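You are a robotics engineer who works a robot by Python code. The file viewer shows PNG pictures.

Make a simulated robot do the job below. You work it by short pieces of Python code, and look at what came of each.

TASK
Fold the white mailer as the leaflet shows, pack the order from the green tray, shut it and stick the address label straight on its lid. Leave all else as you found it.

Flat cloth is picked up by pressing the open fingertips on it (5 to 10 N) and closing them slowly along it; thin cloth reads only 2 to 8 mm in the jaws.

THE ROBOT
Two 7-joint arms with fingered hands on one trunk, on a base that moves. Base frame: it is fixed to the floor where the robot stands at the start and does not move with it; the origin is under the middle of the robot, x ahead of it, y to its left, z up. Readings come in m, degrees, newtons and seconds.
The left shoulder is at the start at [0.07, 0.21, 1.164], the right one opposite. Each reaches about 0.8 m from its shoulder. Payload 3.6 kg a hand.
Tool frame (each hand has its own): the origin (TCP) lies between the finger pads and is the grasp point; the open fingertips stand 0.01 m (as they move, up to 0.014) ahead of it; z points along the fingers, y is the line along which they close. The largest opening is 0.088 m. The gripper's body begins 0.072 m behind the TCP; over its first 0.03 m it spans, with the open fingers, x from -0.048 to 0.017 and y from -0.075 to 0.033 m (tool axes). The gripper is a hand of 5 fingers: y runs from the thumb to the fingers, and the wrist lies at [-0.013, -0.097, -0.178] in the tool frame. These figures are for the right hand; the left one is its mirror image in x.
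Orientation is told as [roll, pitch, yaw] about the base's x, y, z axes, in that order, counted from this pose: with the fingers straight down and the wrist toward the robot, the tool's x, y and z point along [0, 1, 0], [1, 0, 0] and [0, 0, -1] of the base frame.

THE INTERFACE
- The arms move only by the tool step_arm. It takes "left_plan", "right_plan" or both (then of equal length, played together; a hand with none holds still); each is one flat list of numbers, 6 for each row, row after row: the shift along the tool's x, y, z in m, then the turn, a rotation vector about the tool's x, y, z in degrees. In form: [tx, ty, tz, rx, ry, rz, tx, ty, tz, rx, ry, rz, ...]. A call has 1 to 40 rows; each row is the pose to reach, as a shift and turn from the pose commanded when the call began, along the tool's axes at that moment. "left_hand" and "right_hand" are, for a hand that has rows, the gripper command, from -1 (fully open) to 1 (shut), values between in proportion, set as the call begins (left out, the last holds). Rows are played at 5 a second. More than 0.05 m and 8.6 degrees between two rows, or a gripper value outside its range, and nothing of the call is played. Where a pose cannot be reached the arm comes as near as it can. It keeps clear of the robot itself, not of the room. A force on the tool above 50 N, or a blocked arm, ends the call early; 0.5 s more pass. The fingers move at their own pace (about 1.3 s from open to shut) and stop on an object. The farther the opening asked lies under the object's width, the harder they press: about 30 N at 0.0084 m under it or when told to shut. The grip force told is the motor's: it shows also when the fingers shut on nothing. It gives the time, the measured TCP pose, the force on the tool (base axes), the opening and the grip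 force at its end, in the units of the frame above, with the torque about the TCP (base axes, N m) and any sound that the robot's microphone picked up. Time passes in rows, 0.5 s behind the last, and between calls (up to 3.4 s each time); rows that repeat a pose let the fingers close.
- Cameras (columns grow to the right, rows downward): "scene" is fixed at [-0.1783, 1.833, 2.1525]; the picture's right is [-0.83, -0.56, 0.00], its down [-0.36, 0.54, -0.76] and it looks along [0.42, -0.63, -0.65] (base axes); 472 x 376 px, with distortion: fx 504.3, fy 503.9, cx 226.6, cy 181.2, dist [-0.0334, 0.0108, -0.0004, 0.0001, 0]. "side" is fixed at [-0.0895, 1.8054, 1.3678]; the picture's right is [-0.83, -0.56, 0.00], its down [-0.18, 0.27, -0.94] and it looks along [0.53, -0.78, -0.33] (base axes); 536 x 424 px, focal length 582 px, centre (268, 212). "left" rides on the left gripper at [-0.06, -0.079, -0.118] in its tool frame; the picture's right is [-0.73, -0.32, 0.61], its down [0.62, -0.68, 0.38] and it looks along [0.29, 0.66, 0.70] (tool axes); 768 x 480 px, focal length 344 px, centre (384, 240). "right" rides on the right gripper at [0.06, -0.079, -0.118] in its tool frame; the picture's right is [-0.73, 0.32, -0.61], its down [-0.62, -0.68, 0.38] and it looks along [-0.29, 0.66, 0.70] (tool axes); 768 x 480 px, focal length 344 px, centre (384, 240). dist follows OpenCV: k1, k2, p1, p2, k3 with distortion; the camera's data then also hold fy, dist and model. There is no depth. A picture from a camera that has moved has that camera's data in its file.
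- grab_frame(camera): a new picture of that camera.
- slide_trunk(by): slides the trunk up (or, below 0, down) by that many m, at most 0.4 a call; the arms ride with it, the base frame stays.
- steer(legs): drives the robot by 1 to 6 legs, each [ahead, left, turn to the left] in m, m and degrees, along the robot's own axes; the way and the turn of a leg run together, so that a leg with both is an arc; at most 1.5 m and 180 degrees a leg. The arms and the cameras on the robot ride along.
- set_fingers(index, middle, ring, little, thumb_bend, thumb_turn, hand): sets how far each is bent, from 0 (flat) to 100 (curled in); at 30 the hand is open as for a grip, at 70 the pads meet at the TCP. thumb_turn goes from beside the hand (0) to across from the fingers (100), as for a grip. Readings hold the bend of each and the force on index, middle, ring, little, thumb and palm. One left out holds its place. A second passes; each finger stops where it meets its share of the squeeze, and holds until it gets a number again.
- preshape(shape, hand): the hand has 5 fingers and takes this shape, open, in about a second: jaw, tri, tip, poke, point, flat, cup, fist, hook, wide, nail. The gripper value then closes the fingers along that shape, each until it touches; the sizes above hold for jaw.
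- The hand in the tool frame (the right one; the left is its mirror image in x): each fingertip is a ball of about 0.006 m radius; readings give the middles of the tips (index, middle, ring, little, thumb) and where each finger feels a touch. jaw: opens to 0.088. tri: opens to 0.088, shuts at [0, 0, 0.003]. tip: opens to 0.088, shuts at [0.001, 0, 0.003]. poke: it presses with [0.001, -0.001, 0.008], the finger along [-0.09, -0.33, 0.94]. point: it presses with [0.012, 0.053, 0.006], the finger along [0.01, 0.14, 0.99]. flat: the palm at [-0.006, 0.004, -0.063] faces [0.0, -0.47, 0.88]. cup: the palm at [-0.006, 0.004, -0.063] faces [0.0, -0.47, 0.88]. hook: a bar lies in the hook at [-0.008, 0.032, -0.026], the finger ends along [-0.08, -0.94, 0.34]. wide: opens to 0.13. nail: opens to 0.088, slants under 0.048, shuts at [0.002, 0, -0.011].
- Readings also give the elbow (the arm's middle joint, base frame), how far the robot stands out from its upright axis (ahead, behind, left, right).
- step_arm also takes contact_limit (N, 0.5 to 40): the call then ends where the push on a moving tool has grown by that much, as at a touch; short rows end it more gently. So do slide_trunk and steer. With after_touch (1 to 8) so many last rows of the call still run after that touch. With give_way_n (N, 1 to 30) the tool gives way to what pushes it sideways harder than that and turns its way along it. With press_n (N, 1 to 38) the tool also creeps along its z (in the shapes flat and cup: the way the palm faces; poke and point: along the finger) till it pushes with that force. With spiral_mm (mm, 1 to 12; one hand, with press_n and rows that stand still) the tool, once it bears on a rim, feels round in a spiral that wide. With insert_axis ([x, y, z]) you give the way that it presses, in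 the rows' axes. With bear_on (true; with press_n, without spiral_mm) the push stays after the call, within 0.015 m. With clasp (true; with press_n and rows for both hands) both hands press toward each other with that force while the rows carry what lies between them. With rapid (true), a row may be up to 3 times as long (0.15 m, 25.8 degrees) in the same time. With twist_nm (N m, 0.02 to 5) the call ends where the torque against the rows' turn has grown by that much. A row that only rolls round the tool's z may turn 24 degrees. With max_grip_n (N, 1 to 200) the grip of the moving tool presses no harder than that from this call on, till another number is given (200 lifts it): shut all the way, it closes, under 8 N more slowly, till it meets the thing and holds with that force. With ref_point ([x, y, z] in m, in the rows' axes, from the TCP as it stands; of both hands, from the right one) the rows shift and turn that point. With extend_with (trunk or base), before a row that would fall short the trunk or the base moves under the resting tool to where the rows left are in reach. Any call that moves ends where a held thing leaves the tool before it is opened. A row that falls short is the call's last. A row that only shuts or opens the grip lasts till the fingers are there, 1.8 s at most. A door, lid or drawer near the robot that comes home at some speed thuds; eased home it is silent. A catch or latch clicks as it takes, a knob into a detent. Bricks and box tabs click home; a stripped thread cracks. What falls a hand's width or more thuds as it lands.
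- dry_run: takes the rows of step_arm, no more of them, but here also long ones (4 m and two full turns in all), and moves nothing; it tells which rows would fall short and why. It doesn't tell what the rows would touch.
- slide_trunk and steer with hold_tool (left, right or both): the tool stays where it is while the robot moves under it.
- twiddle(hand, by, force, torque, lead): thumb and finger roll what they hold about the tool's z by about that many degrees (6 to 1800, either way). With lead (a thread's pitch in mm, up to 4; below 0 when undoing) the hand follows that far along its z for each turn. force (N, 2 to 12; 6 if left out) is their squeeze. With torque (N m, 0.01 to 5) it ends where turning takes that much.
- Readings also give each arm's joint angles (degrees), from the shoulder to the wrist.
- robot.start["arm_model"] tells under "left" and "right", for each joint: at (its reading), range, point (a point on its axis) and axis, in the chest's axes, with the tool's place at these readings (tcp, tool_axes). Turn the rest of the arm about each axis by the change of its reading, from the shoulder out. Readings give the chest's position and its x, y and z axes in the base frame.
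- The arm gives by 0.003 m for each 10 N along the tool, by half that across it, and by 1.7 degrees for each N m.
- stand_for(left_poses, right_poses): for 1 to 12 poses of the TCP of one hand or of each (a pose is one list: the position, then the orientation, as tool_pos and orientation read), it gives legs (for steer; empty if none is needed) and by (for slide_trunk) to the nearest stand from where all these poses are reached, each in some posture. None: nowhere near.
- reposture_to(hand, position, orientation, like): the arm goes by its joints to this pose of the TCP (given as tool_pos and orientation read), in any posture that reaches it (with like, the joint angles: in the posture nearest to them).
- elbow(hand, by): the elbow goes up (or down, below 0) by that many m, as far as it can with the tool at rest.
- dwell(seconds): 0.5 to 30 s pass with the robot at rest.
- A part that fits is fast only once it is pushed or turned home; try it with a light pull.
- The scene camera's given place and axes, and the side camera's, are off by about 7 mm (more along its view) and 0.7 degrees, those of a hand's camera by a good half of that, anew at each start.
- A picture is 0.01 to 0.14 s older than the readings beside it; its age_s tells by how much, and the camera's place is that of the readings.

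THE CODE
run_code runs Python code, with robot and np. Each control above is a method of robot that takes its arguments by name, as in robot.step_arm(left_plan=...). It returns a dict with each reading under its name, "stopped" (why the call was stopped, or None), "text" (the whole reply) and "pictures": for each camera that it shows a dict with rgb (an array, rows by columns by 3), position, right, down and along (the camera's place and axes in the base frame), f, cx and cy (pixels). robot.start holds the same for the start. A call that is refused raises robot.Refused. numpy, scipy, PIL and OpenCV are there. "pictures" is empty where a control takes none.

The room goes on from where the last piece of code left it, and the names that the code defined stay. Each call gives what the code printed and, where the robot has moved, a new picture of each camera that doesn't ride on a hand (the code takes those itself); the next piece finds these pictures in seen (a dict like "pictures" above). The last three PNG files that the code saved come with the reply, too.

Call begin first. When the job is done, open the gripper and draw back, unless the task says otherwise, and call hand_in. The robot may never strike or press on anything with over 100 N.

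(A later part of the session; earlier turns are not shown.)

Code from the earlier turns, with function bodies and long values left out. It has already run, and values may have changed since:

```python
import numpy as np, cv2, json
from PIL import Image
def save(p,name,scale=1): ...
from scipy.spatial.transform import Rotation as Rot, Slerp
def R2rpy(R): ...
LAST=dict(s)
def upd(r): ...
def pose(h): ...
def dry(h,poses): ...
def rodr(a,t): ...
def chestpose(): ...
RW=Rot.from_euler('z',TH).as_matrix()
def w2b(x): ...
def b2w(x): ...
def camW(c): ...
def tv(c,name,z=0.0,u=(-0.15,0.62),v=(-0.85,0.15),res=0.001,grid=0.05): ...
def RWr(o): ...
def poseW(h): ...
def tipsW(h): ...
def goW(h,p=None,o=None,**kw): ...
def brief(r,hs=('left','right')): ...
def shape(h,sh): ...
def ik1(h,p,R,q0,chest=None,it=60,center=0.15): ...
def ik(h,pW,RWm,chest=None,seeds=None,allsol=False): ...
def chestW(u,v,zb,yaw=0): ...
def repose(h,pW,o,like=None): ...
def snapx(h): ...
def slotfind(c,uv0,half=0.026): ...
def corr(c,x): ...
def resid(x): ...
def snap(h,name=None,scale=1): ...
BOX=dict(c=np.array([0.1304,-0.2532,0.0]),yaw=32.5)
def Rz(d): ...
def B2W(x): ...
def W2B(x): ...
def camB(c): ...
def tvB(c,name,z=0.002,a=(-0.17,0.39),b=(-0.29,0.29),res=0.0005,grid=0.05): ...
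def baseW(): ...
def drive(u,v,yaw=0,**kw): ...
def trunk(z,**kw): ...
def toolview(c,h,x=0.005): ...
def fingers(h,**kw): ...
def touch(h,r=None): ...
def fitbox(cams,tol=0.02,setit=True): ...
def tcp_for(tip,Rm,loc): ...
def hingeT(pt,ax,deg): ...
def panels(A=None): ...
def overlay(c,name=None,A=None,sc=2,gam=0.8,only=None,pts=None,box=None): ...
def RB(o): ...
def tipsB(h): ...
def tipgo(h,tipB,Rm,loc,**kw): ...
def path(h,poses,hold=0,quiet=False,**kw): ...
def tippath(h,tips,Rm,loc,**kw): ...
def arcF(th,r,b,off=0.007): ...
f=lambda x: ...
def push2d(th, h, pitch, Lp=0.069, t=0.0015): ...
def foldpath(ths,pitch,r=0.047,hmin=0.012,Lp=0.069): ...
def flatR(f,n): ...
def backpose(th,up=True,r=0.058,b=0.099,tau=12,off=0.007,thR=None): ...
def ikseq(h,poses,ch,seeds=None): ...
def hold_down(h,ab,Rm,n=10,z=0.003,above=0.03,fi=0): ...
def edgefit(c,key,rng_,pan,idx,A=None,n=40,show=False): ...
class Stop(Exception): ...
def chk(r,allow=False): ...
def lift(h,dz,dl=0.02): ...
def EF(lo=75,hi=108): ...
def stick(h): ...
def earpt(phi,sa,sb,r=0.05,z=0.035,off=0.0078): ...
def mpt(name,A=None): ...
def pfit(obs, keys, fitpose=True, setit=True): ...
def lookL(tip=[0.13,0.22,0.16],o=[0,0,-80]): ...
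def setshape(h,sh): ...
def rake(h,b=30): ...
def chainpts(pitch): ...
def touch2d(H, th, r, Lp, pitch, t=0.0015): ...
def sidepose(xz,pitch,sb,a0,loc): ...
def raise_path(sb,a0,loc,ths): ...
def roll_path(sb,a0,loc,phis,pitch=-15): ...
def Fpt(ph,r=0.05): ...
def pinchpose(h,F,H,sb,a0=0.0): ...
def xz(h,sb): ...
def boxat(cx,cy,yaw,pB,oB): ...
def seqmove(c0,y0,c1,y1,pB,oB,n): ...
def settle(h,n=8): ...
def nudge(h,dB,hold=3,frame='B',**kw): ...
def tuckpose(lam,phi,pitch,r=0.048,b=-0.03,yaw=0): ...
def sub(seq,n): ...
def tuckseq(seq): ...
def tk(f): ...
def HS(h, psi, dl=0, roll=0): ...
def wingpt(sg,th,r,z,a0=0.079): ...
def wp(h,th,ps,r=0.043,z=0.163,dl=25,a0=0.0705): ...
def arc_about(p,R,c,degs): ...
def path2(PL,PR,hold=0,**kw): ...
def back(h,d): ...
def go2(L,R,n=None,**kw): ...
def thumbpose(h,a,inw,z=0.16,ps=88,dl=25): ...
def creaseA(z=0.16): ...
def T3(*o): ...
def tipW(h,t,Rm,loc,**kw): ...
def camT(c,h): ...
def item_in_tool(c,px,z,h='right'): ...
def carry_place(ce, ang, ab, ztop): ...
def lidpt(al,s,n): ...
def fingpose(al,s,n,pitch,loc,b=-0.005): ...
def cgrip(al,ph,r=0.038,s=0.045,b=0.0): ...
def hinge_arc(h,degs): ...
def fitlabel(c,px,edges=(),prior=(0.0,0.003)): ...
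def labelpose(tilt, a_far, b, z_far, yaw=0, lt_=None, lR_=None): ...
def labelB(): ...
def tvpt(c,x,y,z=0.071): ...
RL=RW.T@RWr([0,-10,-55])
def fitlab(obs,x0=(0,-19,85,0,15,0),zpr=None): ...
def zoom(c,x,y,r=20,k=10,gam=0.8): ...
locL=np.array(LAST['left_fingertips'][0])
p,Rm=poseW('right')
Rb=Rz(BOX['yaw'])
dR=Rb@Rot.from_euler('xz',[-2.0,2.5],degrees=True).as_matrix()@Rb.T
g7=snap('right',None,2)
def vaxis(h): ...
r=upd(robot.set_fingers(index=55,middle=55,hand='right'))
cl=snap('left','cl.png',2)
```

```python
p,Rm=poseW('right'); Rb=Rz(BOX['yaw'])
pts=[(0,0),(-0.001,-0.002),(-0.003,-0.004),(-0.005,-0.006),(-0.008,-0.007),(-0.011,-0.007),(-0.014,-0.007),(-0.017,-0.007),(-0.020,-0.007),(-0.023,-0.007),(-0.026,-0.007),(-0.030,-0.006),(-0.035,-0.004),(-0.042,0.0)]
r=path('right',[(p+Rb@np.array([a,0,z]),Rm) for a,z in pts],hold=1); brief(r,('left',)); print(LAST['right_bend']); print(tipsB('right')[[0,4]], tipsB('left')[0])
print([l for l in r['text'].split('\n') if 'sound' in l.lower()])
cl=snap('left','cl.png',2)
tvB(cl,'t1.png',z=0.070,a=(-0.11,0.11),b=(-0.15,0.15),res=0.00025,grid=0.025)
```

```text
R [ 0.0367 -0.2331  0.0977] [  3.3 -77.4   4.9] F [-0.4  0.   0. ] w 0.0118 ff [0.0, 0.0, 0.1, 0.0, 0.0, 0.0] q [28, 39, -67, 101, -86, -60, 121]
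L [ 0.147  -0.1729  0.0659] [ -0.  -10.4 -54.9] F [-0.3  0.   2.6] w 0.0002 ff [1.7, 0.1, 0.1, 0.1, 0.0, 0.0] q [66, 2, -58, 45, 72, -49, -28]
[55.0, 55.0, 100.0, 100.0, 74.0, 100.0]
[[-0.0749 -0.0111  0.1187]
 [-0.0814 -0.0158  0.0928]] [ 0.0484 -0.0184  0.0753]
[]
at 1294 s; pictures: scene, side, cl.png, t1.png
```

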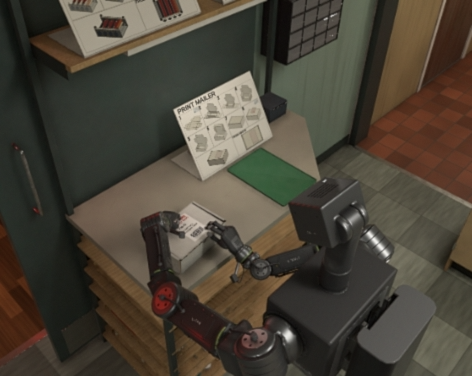

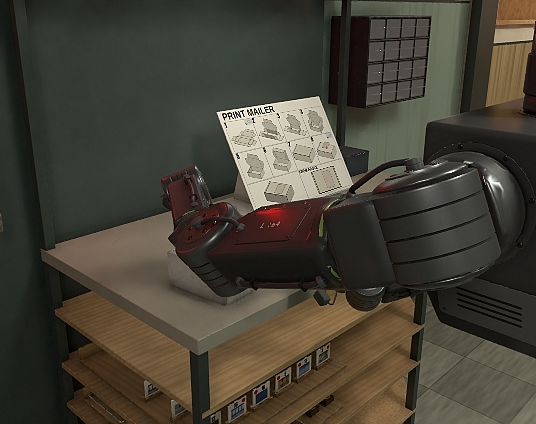

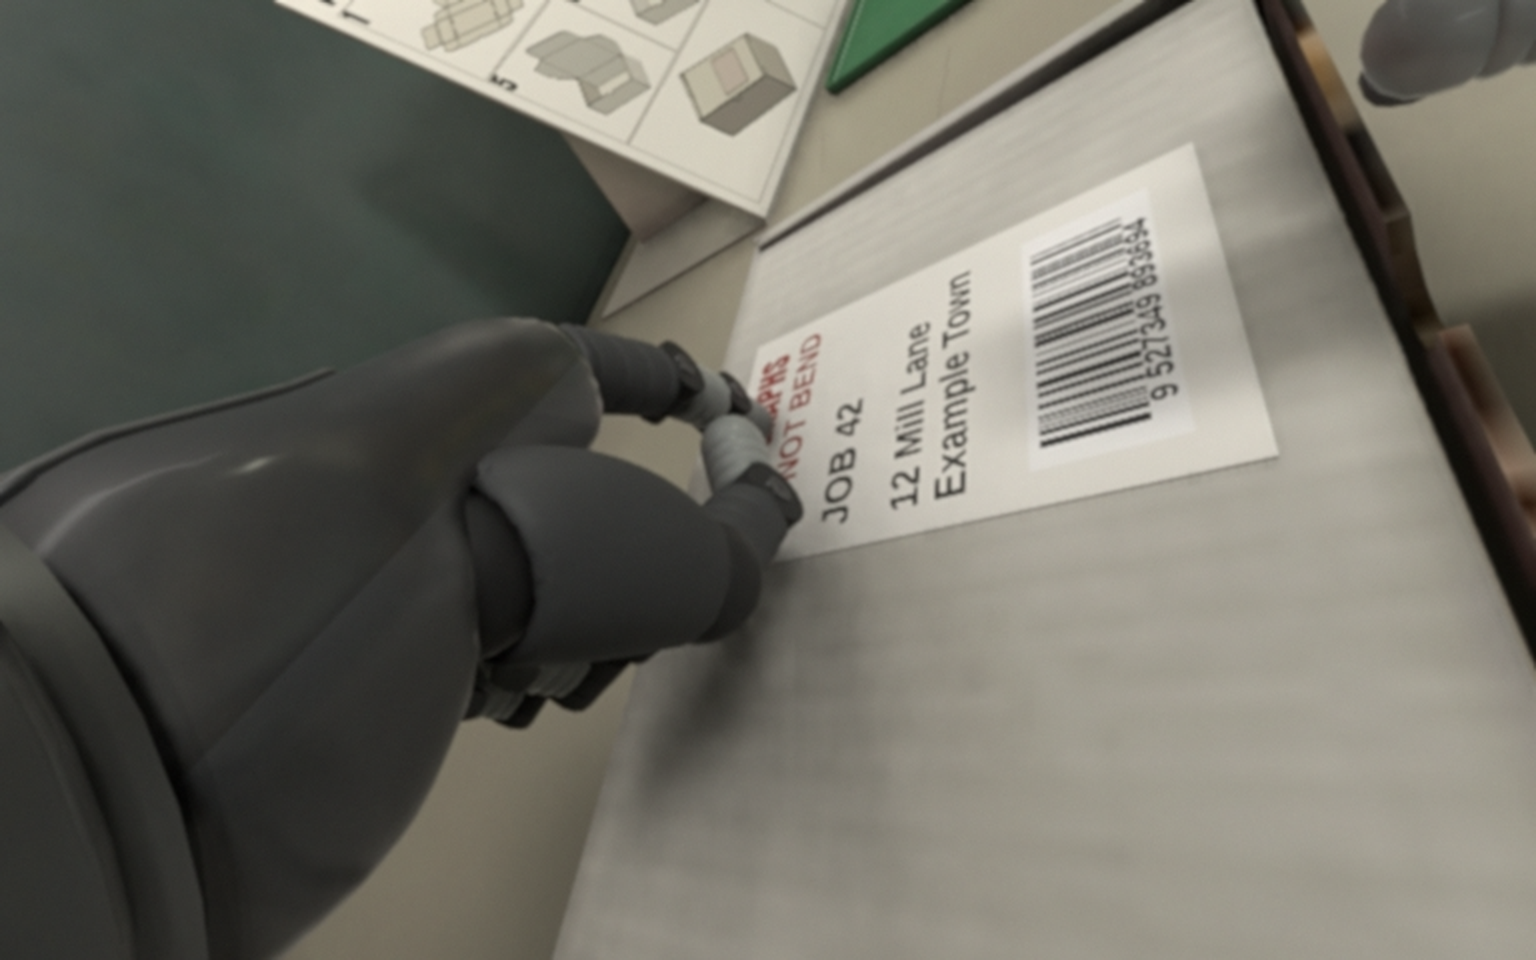

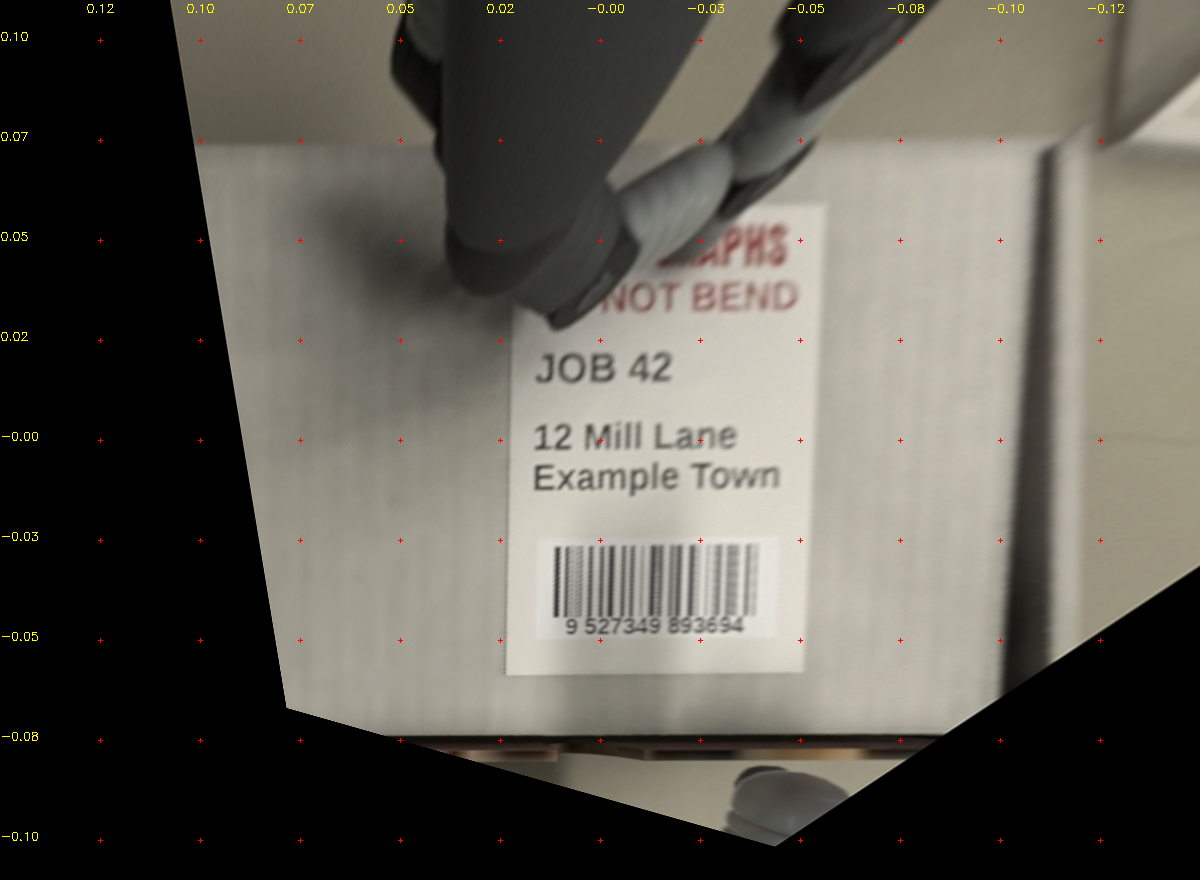

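```python
p,Rm=poseW('right')
print(dry('right',[(w2b(p+np.array([-0.03,-0.02,0.04])),RW@Rm),(w2b(p+np.array([-0.05,-0.10,0.08])),RW@RW.T@RWr([0,-60,10]))])['text'][:200])
r=path('right',[(p+np.array([-0.03,-0.02,0.04]),Rm),(p+np.array([-0.05,-0.10,0.08]),RW.T@RWr([0,-60,10]))])
r=goW('left',hold=8,press_n=6,insert_axis=vaxis('left')); print(tipsB('left')[0])
print(r['text'][:900])
```

```text
every row is in reach
right fingertips at the last pose, as now bent (base frame): [[0.436, 0.839, 1.046], [0.437, 0.825, 1.047], [0.373, 0.813, 1.053], [0.369, 0.804, 1.055], [0.422, 0.834, 1.024]]
R [-0.0135 -0.3308  0.1775] [  0. -60.  10.] F [0.5 0.5 0. ] w 0.0118 ff [0.0, 0.0, 0.1, 0.0, 0.1, 0.0] q [28, 71, -58, 133, -47, -51, 106]
L [ 0.1475 -0.1739  0.0652] [ -0.  -10.8 -55. ] F [-1.7  1.2  6.8] w 0.0003 ff [6.1, 0.1, 0.0, 0.0, 0.0, 0.0] q [66, 2, -57, 44, 73, -48, -30]
[ 0.0486 -0.0188  0.0756]
t: 1298.9
left_tool_pos: [0.6094, 0.9632, 0.9152]
left_orientation: [0.0, -10.8, -65.0]
left_ft_force: [-1.5, 1.5, 6.8]
left_mean force: [-0.22, 0.59, 4.52]
left_ft_torque: [-0.31, -0.09, -0.02]
left_gripper_width: 0.0003
left_grasp_force: 0.1
left_shape: point
left_bend: [29.0, 100.0, 100.0, 100.0, 99.0, 88.0]
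left_finger forces: [6.1, 0.1, 0.0, 0.0, 0.0, 0.0]
left_fingertips: [[-0.0121, 0.053, -0.0005], [0.0079, -0.0059, -0.0496], [0.02, -0.0082, -0.0529], [0.0311, -0.0088, -0.0561], [-0.0148, 0.0265, -0.0232]]
left_touch: [[-0.0116, 0.0528, 0.0031], -, -, -, -]
left_joint angles: [66.1, 2.2, -57.3, 43.8, 72.6, -48.5, -29.6]
left_elbow: [0.3342, 1.2695, 1.0794]
right_tool_pos: [0.4233, 0.8371, 1.0276]
right_orientation: [-0.1, -60.0, 0.0]
right_ft_force: [-0.9, 0.3, 0.4]
right_mean force: [0.06, -0.02, 0.0]
right_ft_torque: [-0.02, 0.02, 0.0]
right_gripper_width: 0.0118
right_grasp_for
at 1299 s; pictures: scene, side
```

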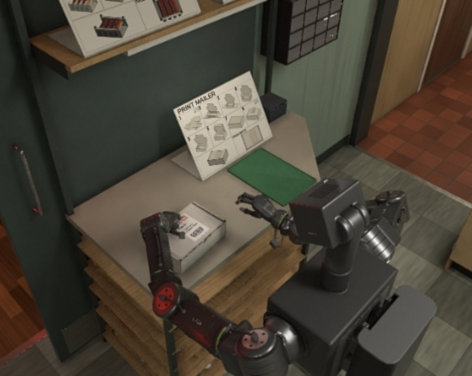

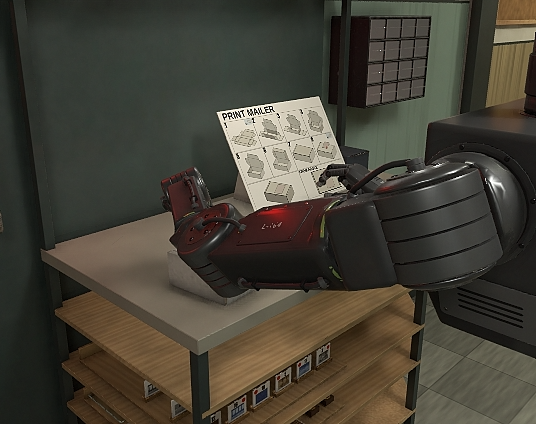

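```python
def zl(a): return 0.0677+0.035*a
def dab(a,b,o,n=6,hold=9):
    Rm=RW.T@RWr(o)
    t=tipsB('left')[0]; R0=poseW('left')[1]
    up=[t[0],t[1],max(t[2],zl(t[0])+0.006)+0.012]
    path('left',[(tcp_for(B2W(up),R0,locL),R0),(tcp_for(B2W([a,b,zl(a)+0.021]),Rm,locL),Rm),(tcp_for(B2W([a,b,zl(a)+0.013]),Rm,locL),Rm)],quiet=True)
    r=tipgo('left',[a,b,zl(a)+0.001],Rm,locL,dl=0.002,contact_limit=2,quiet=True)
    r=goW('left',hold=hold,press_n=n,insert_axis=vaxis('left'),quiet=True)
    print((a,b),'tip',tipsB('left')[0],'F',r['left_ft_force'],'ff',r['left_finger forces'],r['stopped'],[l for l in r['text'].split('\n') if 'sound' in l.lower()])
G=[(0.016,-0.018,[0,-7,-55]),(-0.016,-0.018,[0,-4,-58]),(-0.046,-0.018,[0,-3,-60]),
   (-0.046,0.009,[0,-3,-60]),(-0.016,0.009,[0,-4,-58]),(0.016,0.009,[0,-7,-55]),(0.046,0.009,[0,-8,-55]),
   (0.046,-0.045,[0,-11,-42]),(0.016,-0.045,[0,-8,-48]),(-0.016,-0.045,[0,-4,-52]),(-0.046,-0.045,[0,-3,-56])]
for a,b,o in G:
    Rm=RW.T@RWr(o); print(a,b,dry('left',[(w2b(tcp_for(B2W([a,b,0.068]),Rm,locL)),RW@Rm)])['text'][:22].strip(),end='; ')
print()
for g in G[:3]: dab(*g)
cl=snap('left','cl.png',2)
tvB(cl,'t1.png',z=0.068,a=(-0.11,0.11),b=(-0.15,0.15),res=0.00025,grid=0.025)
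```

```text
0.016 -0.018 every row is in reach; -0.016 -0.018 every row is in reach; -0.046 -0.018 every row is in reach; -0.046 0.009 every row is in reach; -0.016 0.009 every row is in reach; 0.016 0.009 every row is in reach; 0.046 0.009 every row is in reach; 0.046 -0.045 every row is in reach; 0.016 -0.045 every row is in reach; -0.016 -0.045 every row is in reach; -0.046 -0.045 every row is in reach; 
(0.016, -0.018) tip [ 0.016  -0.0207  0.0746] F [0.3, 1.9, 7.2] ff [6.5, 0.0, 0.0, 0.0, 0.0, 0.1] None []
(-0.016, -0.018) tip [-0.0165 -0.0182  0.0741] F [-0.5, 0.7, 6.0] ff [5.6, 0.0, 0.1, 0.0, 0.0, 0.0] None []
(-0.046, -0.018) tip [-0.0457 -0.0185  0.0711] F [-0.1, 0.9, 6.6] ff [6.2, 0.0, 0.1, 0.1, 0.1, 0.1] None []
at 1313 s; pictures: scene, side, cl.png, t1.png
```

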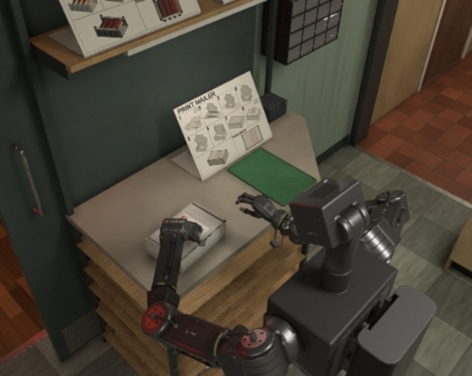

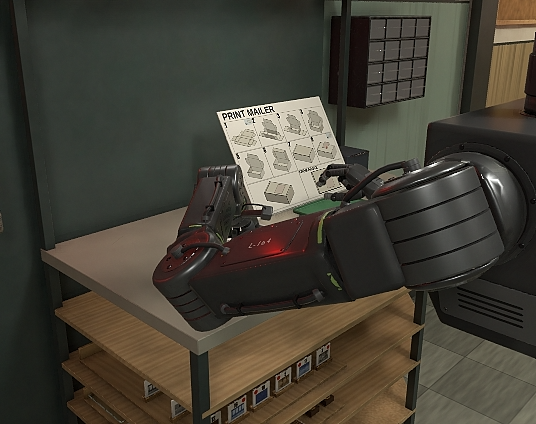

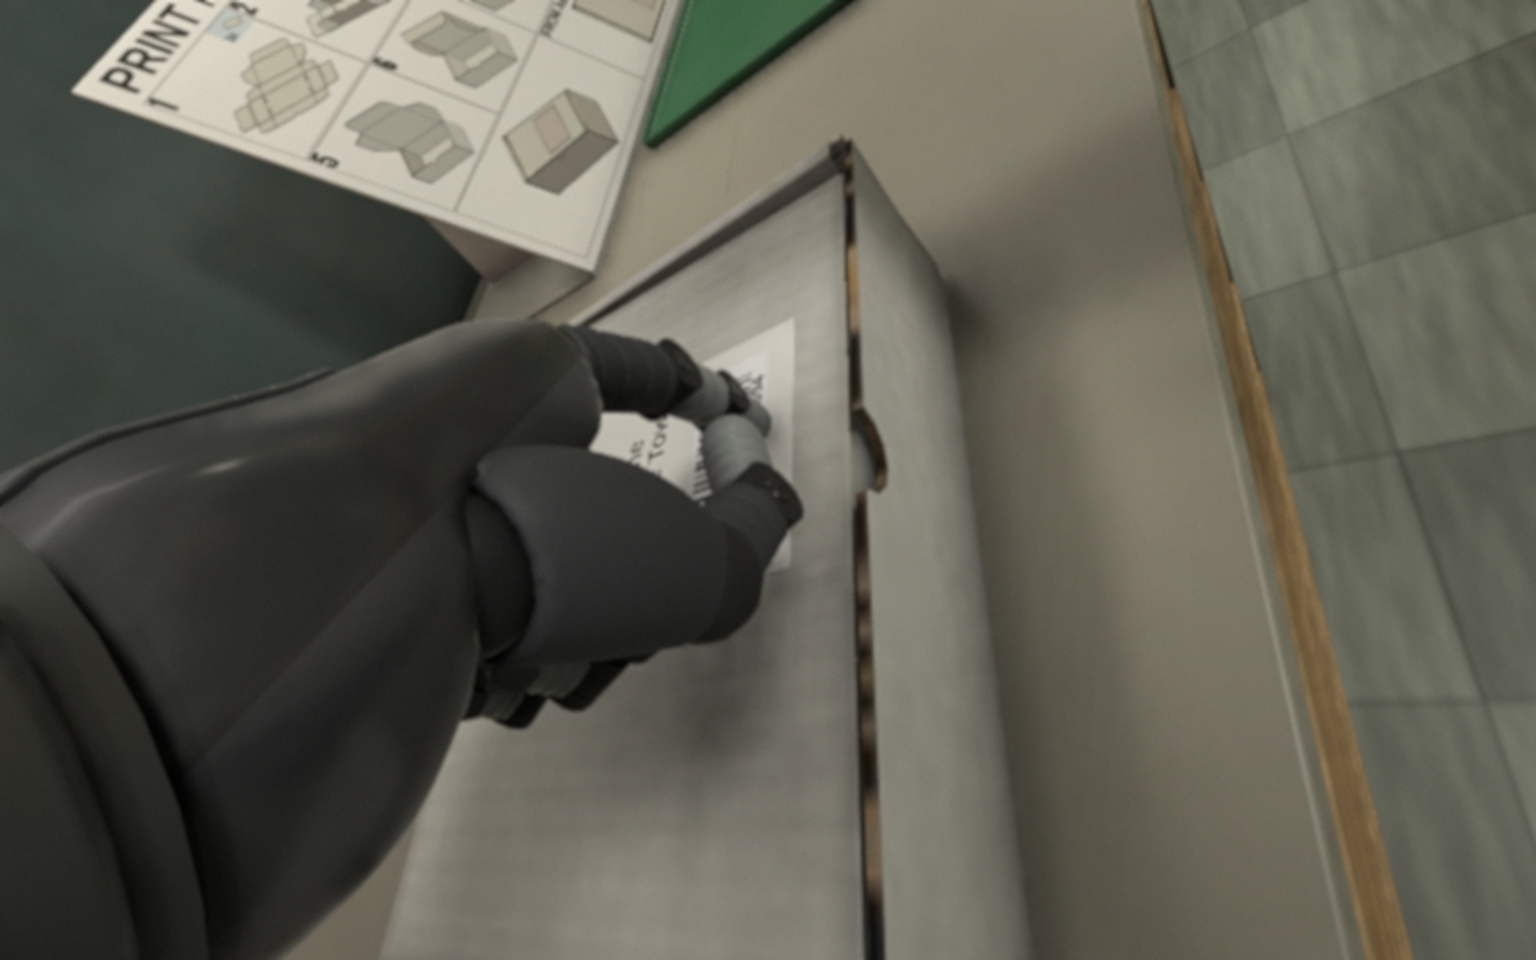

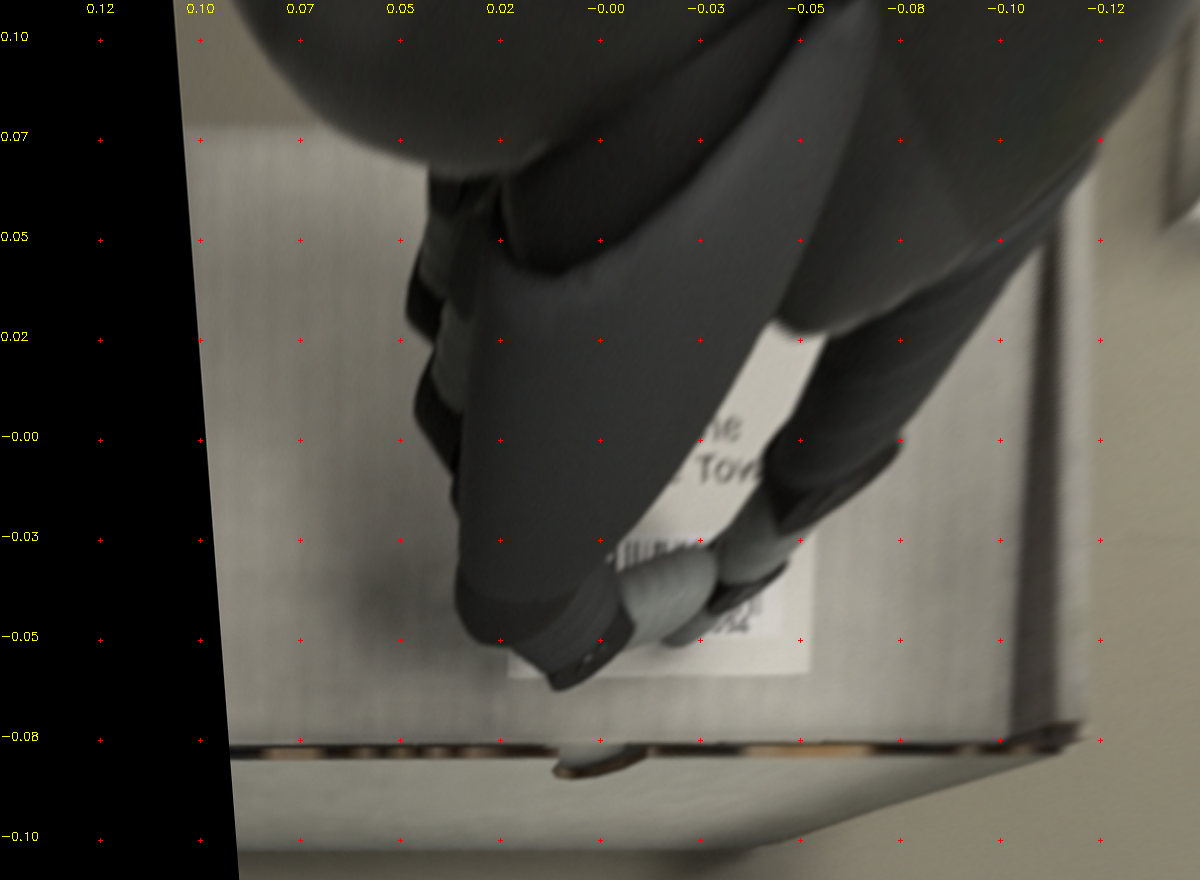

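```python
for g in G[3:]: dab(*g)
t=tipsB('left')[0]; R0=poseW('left')[1]
Rv=RW.T@RWr([0,0,-60])
r=path('left',[(tcp_for(B2W(t+[0,0,0.02]),R0,locL),R0),(tcp_for(B2W([0.03,0.0,0.13]),R0,locL),R0),(tcp_for(B2W([0.09,0.03,0.15]),Rv,locL),Rv)],hold=2)
cl=snap('left','cl.png',2)
tvB(cl,'t1.png',z=0.068,a=(-0.11,0.11),b=(-0.15,0.15),res=0.00025,grid=0.025)
```

```text
(-0.046, 0.009) tip [-0.0463  0.0059  0.0725] F [0.1, 0.5, 6.7] ff [5.9, 0.0, 0.0, 0.0, 0.0, 0.1] None []
(-0.016, 0.009) tip [-0.0143  0.0089  0.0739] F [-1.9, 1.7, 5.9] ff [6.1, 0.1, 0.1, 0.0, 0.0, 0.0] None []
(0.016, 0.009) tip [0.019  0.0076 0.0734] F [-0.3, 0.9, 6.2] ff [6.3, 0.0, 0.0, 0.1, 0.0, 0.0] None []
(0.046, 0.009) tip [0.0459 0.006  0.0747] F [-0.7, 2.9, 6.5] ff [6.7, 0.0, 0.1, 0.0, 0.0, 0.0] None []
(0.046, -0.045) tip [ 0.0466 -0.0463  0.0751] F [-0.7, 0.5, 5.7] ff [5.7, 0.0, 0.1, 0.1, 0.0, 0.1] None []
(0.016, -0.045) tip [ 0.0186 -0.0462  0.0746] F [-1.2, -0.6, 6.1] ff [5.6, 0.0, 0.0, 0.0, 0.0, 0.1] None []
(-0.016, -0.045) tip [-0.0168 -0.0493  0.0735] F [0.5, 0.4, 5.0] ff [5.3, 0.1, 0.1, 0.0, 0.1, 0.0] None []
(-0.046, -0.045) tip [-0.0453 -0.0486  0.0726] F [1.2, 0.2, 7.7] ff [6.3, 0.0, 0.0, 0.1, 0.1, 0.0] None []
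L [ 0.0934 -0.0145  0.1435] [ -3.3  -1.  -59.8] F [-0.1  0.7 -0.4] w 0.0805 ff [0.0, 0.1, 0.1, 0.0, 0.0, 0.0] q [81, 33, -78, 71, 99, -60, -26]
at 1358 s; pictures: scene, side, cl.png, t1.png
```

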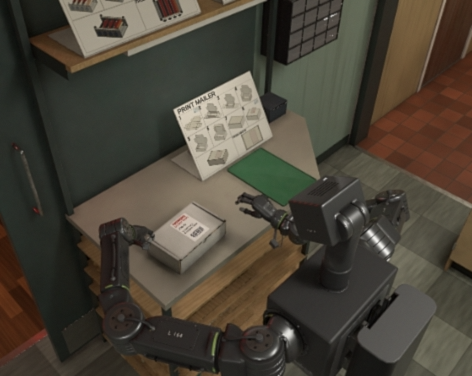

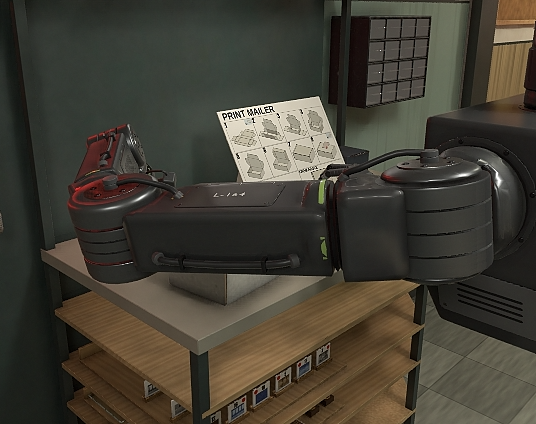

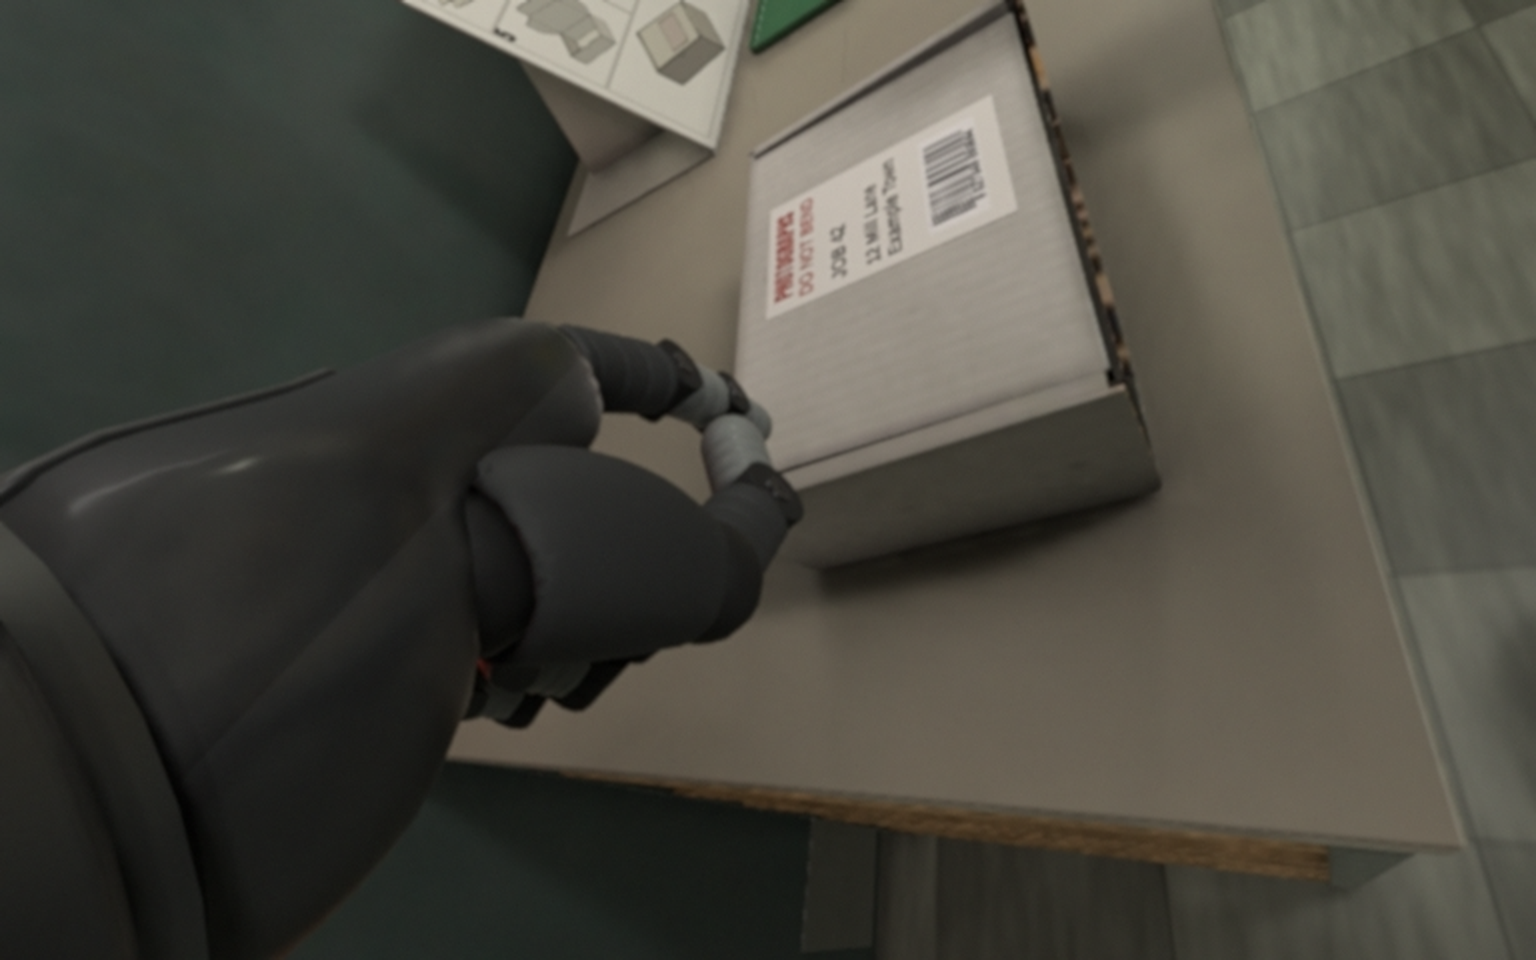

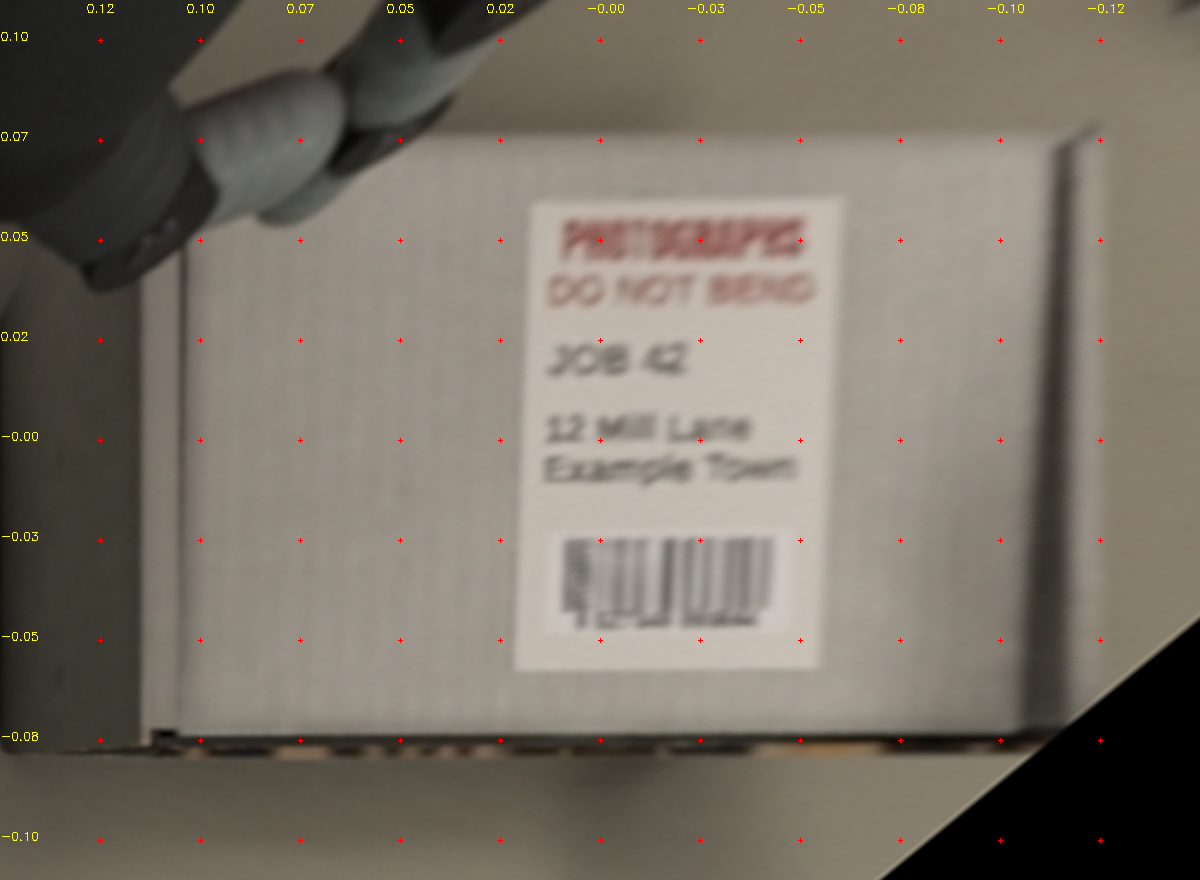

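```python
print(r['text'][:2500]); print(locL, LAST['left_fingertips'][0]); print(tcp_for(B2W([0.09,0.03,0.15]),Rv,locL))
```

```text
t: 1357.6
left_tool_pos: [0.5838, 1.1296, 0.9935]
left_orientation: [-3.3, -1.0, -69.8]
left_ft_force: [0.0, 0.7, -0.4]
left_mean force: [-0.42, 0.4, -0.07]
left_ft_torque: [0.02, 0.0, -0.01]
left_gripper_width: 0.0805
left_grasp_force: 0.1
left_shape: point
left_bend: [29.0, 100.0, 100.0, 100.0, 99.0, 88.0]
left_finger forces: [0.0, 0.1, 0.1, 0.0, 0.0, 0.0]
left_fingertips: [[-0.0109, 0.0517, -0.0006], [0.0079, -0.0059, -0.0496], [0.02, -0.0082, -0.0529], [0.0311, -0.0088, -0.0561], [-0.0148, 0.0265, -0.0232]]
left_joint angles: [80.7, 32.6, -78.4, 71.1, 99.2, -59.8, -26.3]
left_elbow: [0.3471, 1.4264, 1.1556]
right_tool_pos: [0.4218, 0.8377, 1.0266]
right_orientation: [-0.1, -60.0, 0.1]
right_ft_force: [1.2, -0.4, -0.2]
right_mean force: [-0.05, -0.2, 0.21]
right_ft_torque: [-0.01, -0.01, 0.01]
right_gripper_width: 0.0118
right_grasp_force: 0.1
right_shape: fingers
right_bend: [55.0, 55.0, 100.0, 100.0, 74.0, 100.0]
right_finger forces: [0.1, 0.1, 0.0, 0.0, 0.0, 0.0]
right_fingertips: [[0.005, 0.023, 0.003], [-0.0096, 0.0235, 0.0038], [-0.0212, -0.0046, -0.0556], [-0.0288, -0.0048, -0.059], [-0.0002, -0.0046, 0.002]]
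right_joint angles: [27.6, 70.5, -57.8, 132.1, -48.5, -50.9, 106.7]
right_elbow: [0.0109, 0.6274, 1.0928]
left joints allow a turn about the tool's z of: [30.0, -130.0]
trunk travel left (down, up): [-0.725, 0.215]
robot x, y, heading: [-0.0447, 1.1357, -9.5]
stands out: [0.681, 0.267, 0.423, 0.563]
chest position: [-0.0438, 1.1337, 1.1949]
chest axes: [[0.9861, -0.1664, -0.0028], [0.1664, 0.9861, 0.0005], [0.0027, -0.001, 1.0]]
[-0.0115  0.0512  0.0004] [-0.0109, 0.0517, -0.0006]
[ 0.2368 -0.13    0.1472]
at 1358 s; pictures: none, as the robot has not moved
```

```python
print(BOX, B2W([0.09,0.03,0.15])); print(np.round(Rv,3), R2rpy(Rv)); print(np.round(R0,3),R2rpy(R0), t)
print(tcp_for(B2W([0.09,0.03,0.15]),Rv,locL), B2W([0.09,0.03,0.15])-Rv@locL)
```

```text
{'c': array([ 0.1172, -0.2094,  0.    ]), 'yaw': 5.6} [ 0.2038 -0.1708  0.15  ]
[[ 0.896 -0.442 -0.03 ]
 [-0.443 -0.895 -0.053]
 [-0.003  0.061 -0.998]] [  0.   0. -60.]
[[ 0.832  0.554  0.031]
 [ 0.555 -0.83  -0.053]
 [-0.003  0.061 -0.998]] [0. 0. 0.] [-0.0453 -0.0486  0.0726]
[ 0.2368 -0.13    0.1472] [ 0.2368 -0.13    0.1472]
at 1358 s; pictures: none, as the robot has not moved
```

```python
R0=np.array([[0,1,0],[1,0,0],[0,0,-1.]])
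print(np.round(poseW('left')[1],3), np.round(R2rpy(poseW('left')[1]),1), np.round(poseW('right')[1],3))
import types
used=set()
for k,v in list(globals().items()):
    if isinstance(v,types.FunctionType) and v.__globals__ is globals():
        def walk(co):
            used.update(n for n in co.co_names if n in globals() and not callable(globals()[n]) and not isinstance(globals()[n],types.ModuleType))
            for c_ in co.co_consts:
                if isinstance(c_,types.CodeType): walk(c_)
        walk(v.__code__)
print(sorted(used))
c=snap('left'); pl,Rl_=pose('left'); print(np.round(Rl_.T@(c['position']-pl),3))
```

```text
[[ 0.863  0.503 -0.041]
 [ 0.501 -0.864 -0.044]
 [-0.058  0.017 -0.998]] [ -3.3  -1.  -59.8] [[-0.174  0.492  0.853]
 [ 0.985  0.088  0.15 ]
 [-0.001  0.866 -0.5  ]]
['ANG', 'BOX', 'CAL', 'CAM', 'CC', 'CHAIN', 'FT', 'Hn', 'KM', 'L0', 'LAST', 'LC', 'LC2', 'LL', 'MIDF', 'NT', 'OBS', 'OW', 'R0', 'RW', 'SEEDS', 'SLB', 'STD', 'T', 'ZH', 'c_', 'lR', 'locL', 'lt', 'robot']
[-0.062 -0.076 -0.113]
at 1358 s; pictures: none, as the robot has not moved
```

```python
Rt=RW.T@RWr([0,-7,-55])
path('left',[(tcp_for(B2W([0.03,0.02,0.13]),Rt,locL),Rt),(tcp_for(B2W([0.03,-0.018,0.095]),Rt,locL),Rt)])
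dab(0.035,-0.018,[0,-7,-55],n=3,hold=4)
cA=snap('left')
p_,R_=poseW('left')
r=path('left',[(p_+Rz(BOX['yaw'])@np.array([0,0.001*i,0]),R_) for i in range(1,7)],hold=2,press_n=3,insert_axis=vaxis('left')); print(r['left_mean force'],tipsB('left')[0])
cB=snap('left')
ia=tvB(cA,None,z=0.068,a=(-0.09,0.09),b=(-0.13,0.08),res=0.00025,grid=0.025); ib=tvB(cB,None,z=0.068,a=(-0.09,0.09),b=(-0.13,0.08),res=0.00025,grid=0.025)
Image.fromarray(np.hstack([ia,ib])).save('t1.png')
```

```text
L [ 0.1319 -0.1765  0.0889] [  0.1  -6.9 -54.8] F [ 0.7 -0.3 -0.5] w 0.0805 ff [0.0, 0.1, 0.0, 0.0, 0.1, 0.0] q [77, 8, -82, 52, 88, -44, -16]
(0.035, -0.018) tip [ 0.0324 -0.0193  0.0739] F [0.0, 1.1, 3.2] ff [3.9, 0.0, 0.0, 0.1, 0.0, 0.1] None []
L [ 0.1326 -0.1703  0.0678] [  0.1  -7.7 -55.3] F [ 0.1 -0.8  2.9] w 0.0806 ff [3.0, 0.1, 0.0, 0.1, 0.1, 0.0] q [74, 8, -81, 51, 88, -42, -20]
[-0.15, -1.25, 3.2] [ 0.0338 -0.0136  0.0748]
at 1366 s; pictures: scene, side, t1.png
```

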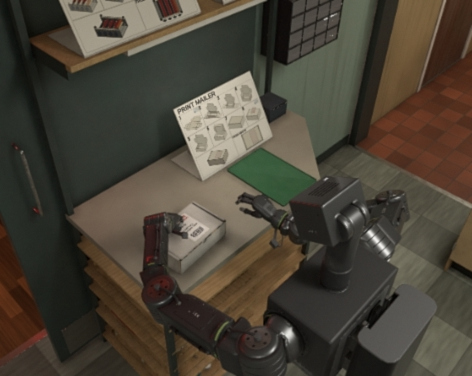

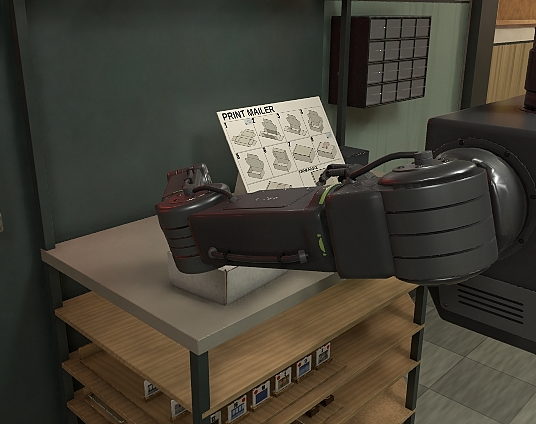

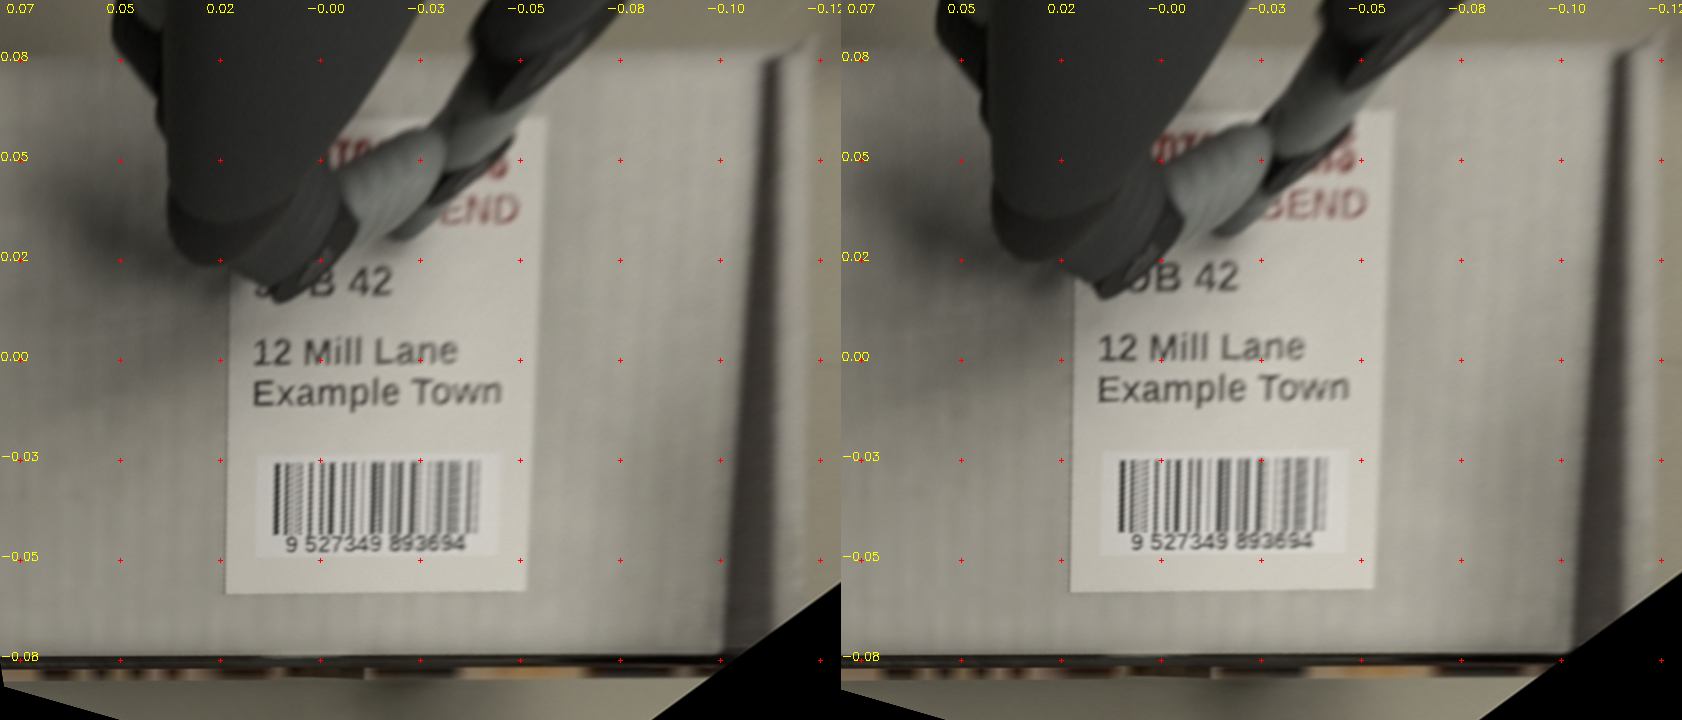

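```python
oT=[0,-7,-46]; Rt=RW.T@RWr(oT)
print([dry('left',[(w2b(tcp_for(B2W([a_,b_,0.07]),Rt,locL)),RW@Rt)])['text'][:21] for a_,b_ in ((0.051,-0.049),(-0.05,-0.049),(-0.05,0.013))])
def rub(ptsB,n=7,step=0.008):
    t0=tipsB('left')[0]; p_,R_=poseW('left'); cur=t0[:2].copy(); rows=[]
    for q in ptsB:
        q=np.array(q,float); k=max(1,int(np.ceil(np.linalg.norm(q-cur)/step)))
        for i in range(1,k+1):
            x=cur+(q-cur)*i/k; rows.append((p_+Rz(BOX['yaw'])@np.array([x[0]-t0[0],x[1]-t0[1],zl(x[0])-zl(t0[0])]),R_))
        cur=q
    r=path('left',rows,hold=1,press_n=n,insert_axis=vaxis('left')); print('tip',tipsB('left')[0],r['stopped']); return r
dab(0.05,-0.018,oT,n=7,hold=7)
r=rub([(-0.05,-0.018)])
cB=snap('left','cl.png',2); tvB(cB,'t1.png',z=0.068,a=(-0.11,0.11),b=(-0.15,0.15),res=0.00025,grid=0.025)
```

```text
['every row is in reach', 'every row is in reach', 'every row is in reach']
(0.05, -0.018) tip [ 0.0512 -0.0188  0.0755] F [-1.6, 1.6, 7.0] ff [6.9, 0.1, 0.0, 0.1, 0.0, 0.1] None []
L [ 0.0423 -0.1872  0.0649] [  0.   -7.7 -45.8] F [3.  0.  7.9] w 0.0806 ff [7.0, 0.1, 0.0, 0.0, 0.1, 0.0] q [73, 19, -87, 86, 53, -45, 30]
tip [-0.0487 -0.0177  0.0718] None
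at 1374 s; pictures: scene, side, cl.png, t1.png
```

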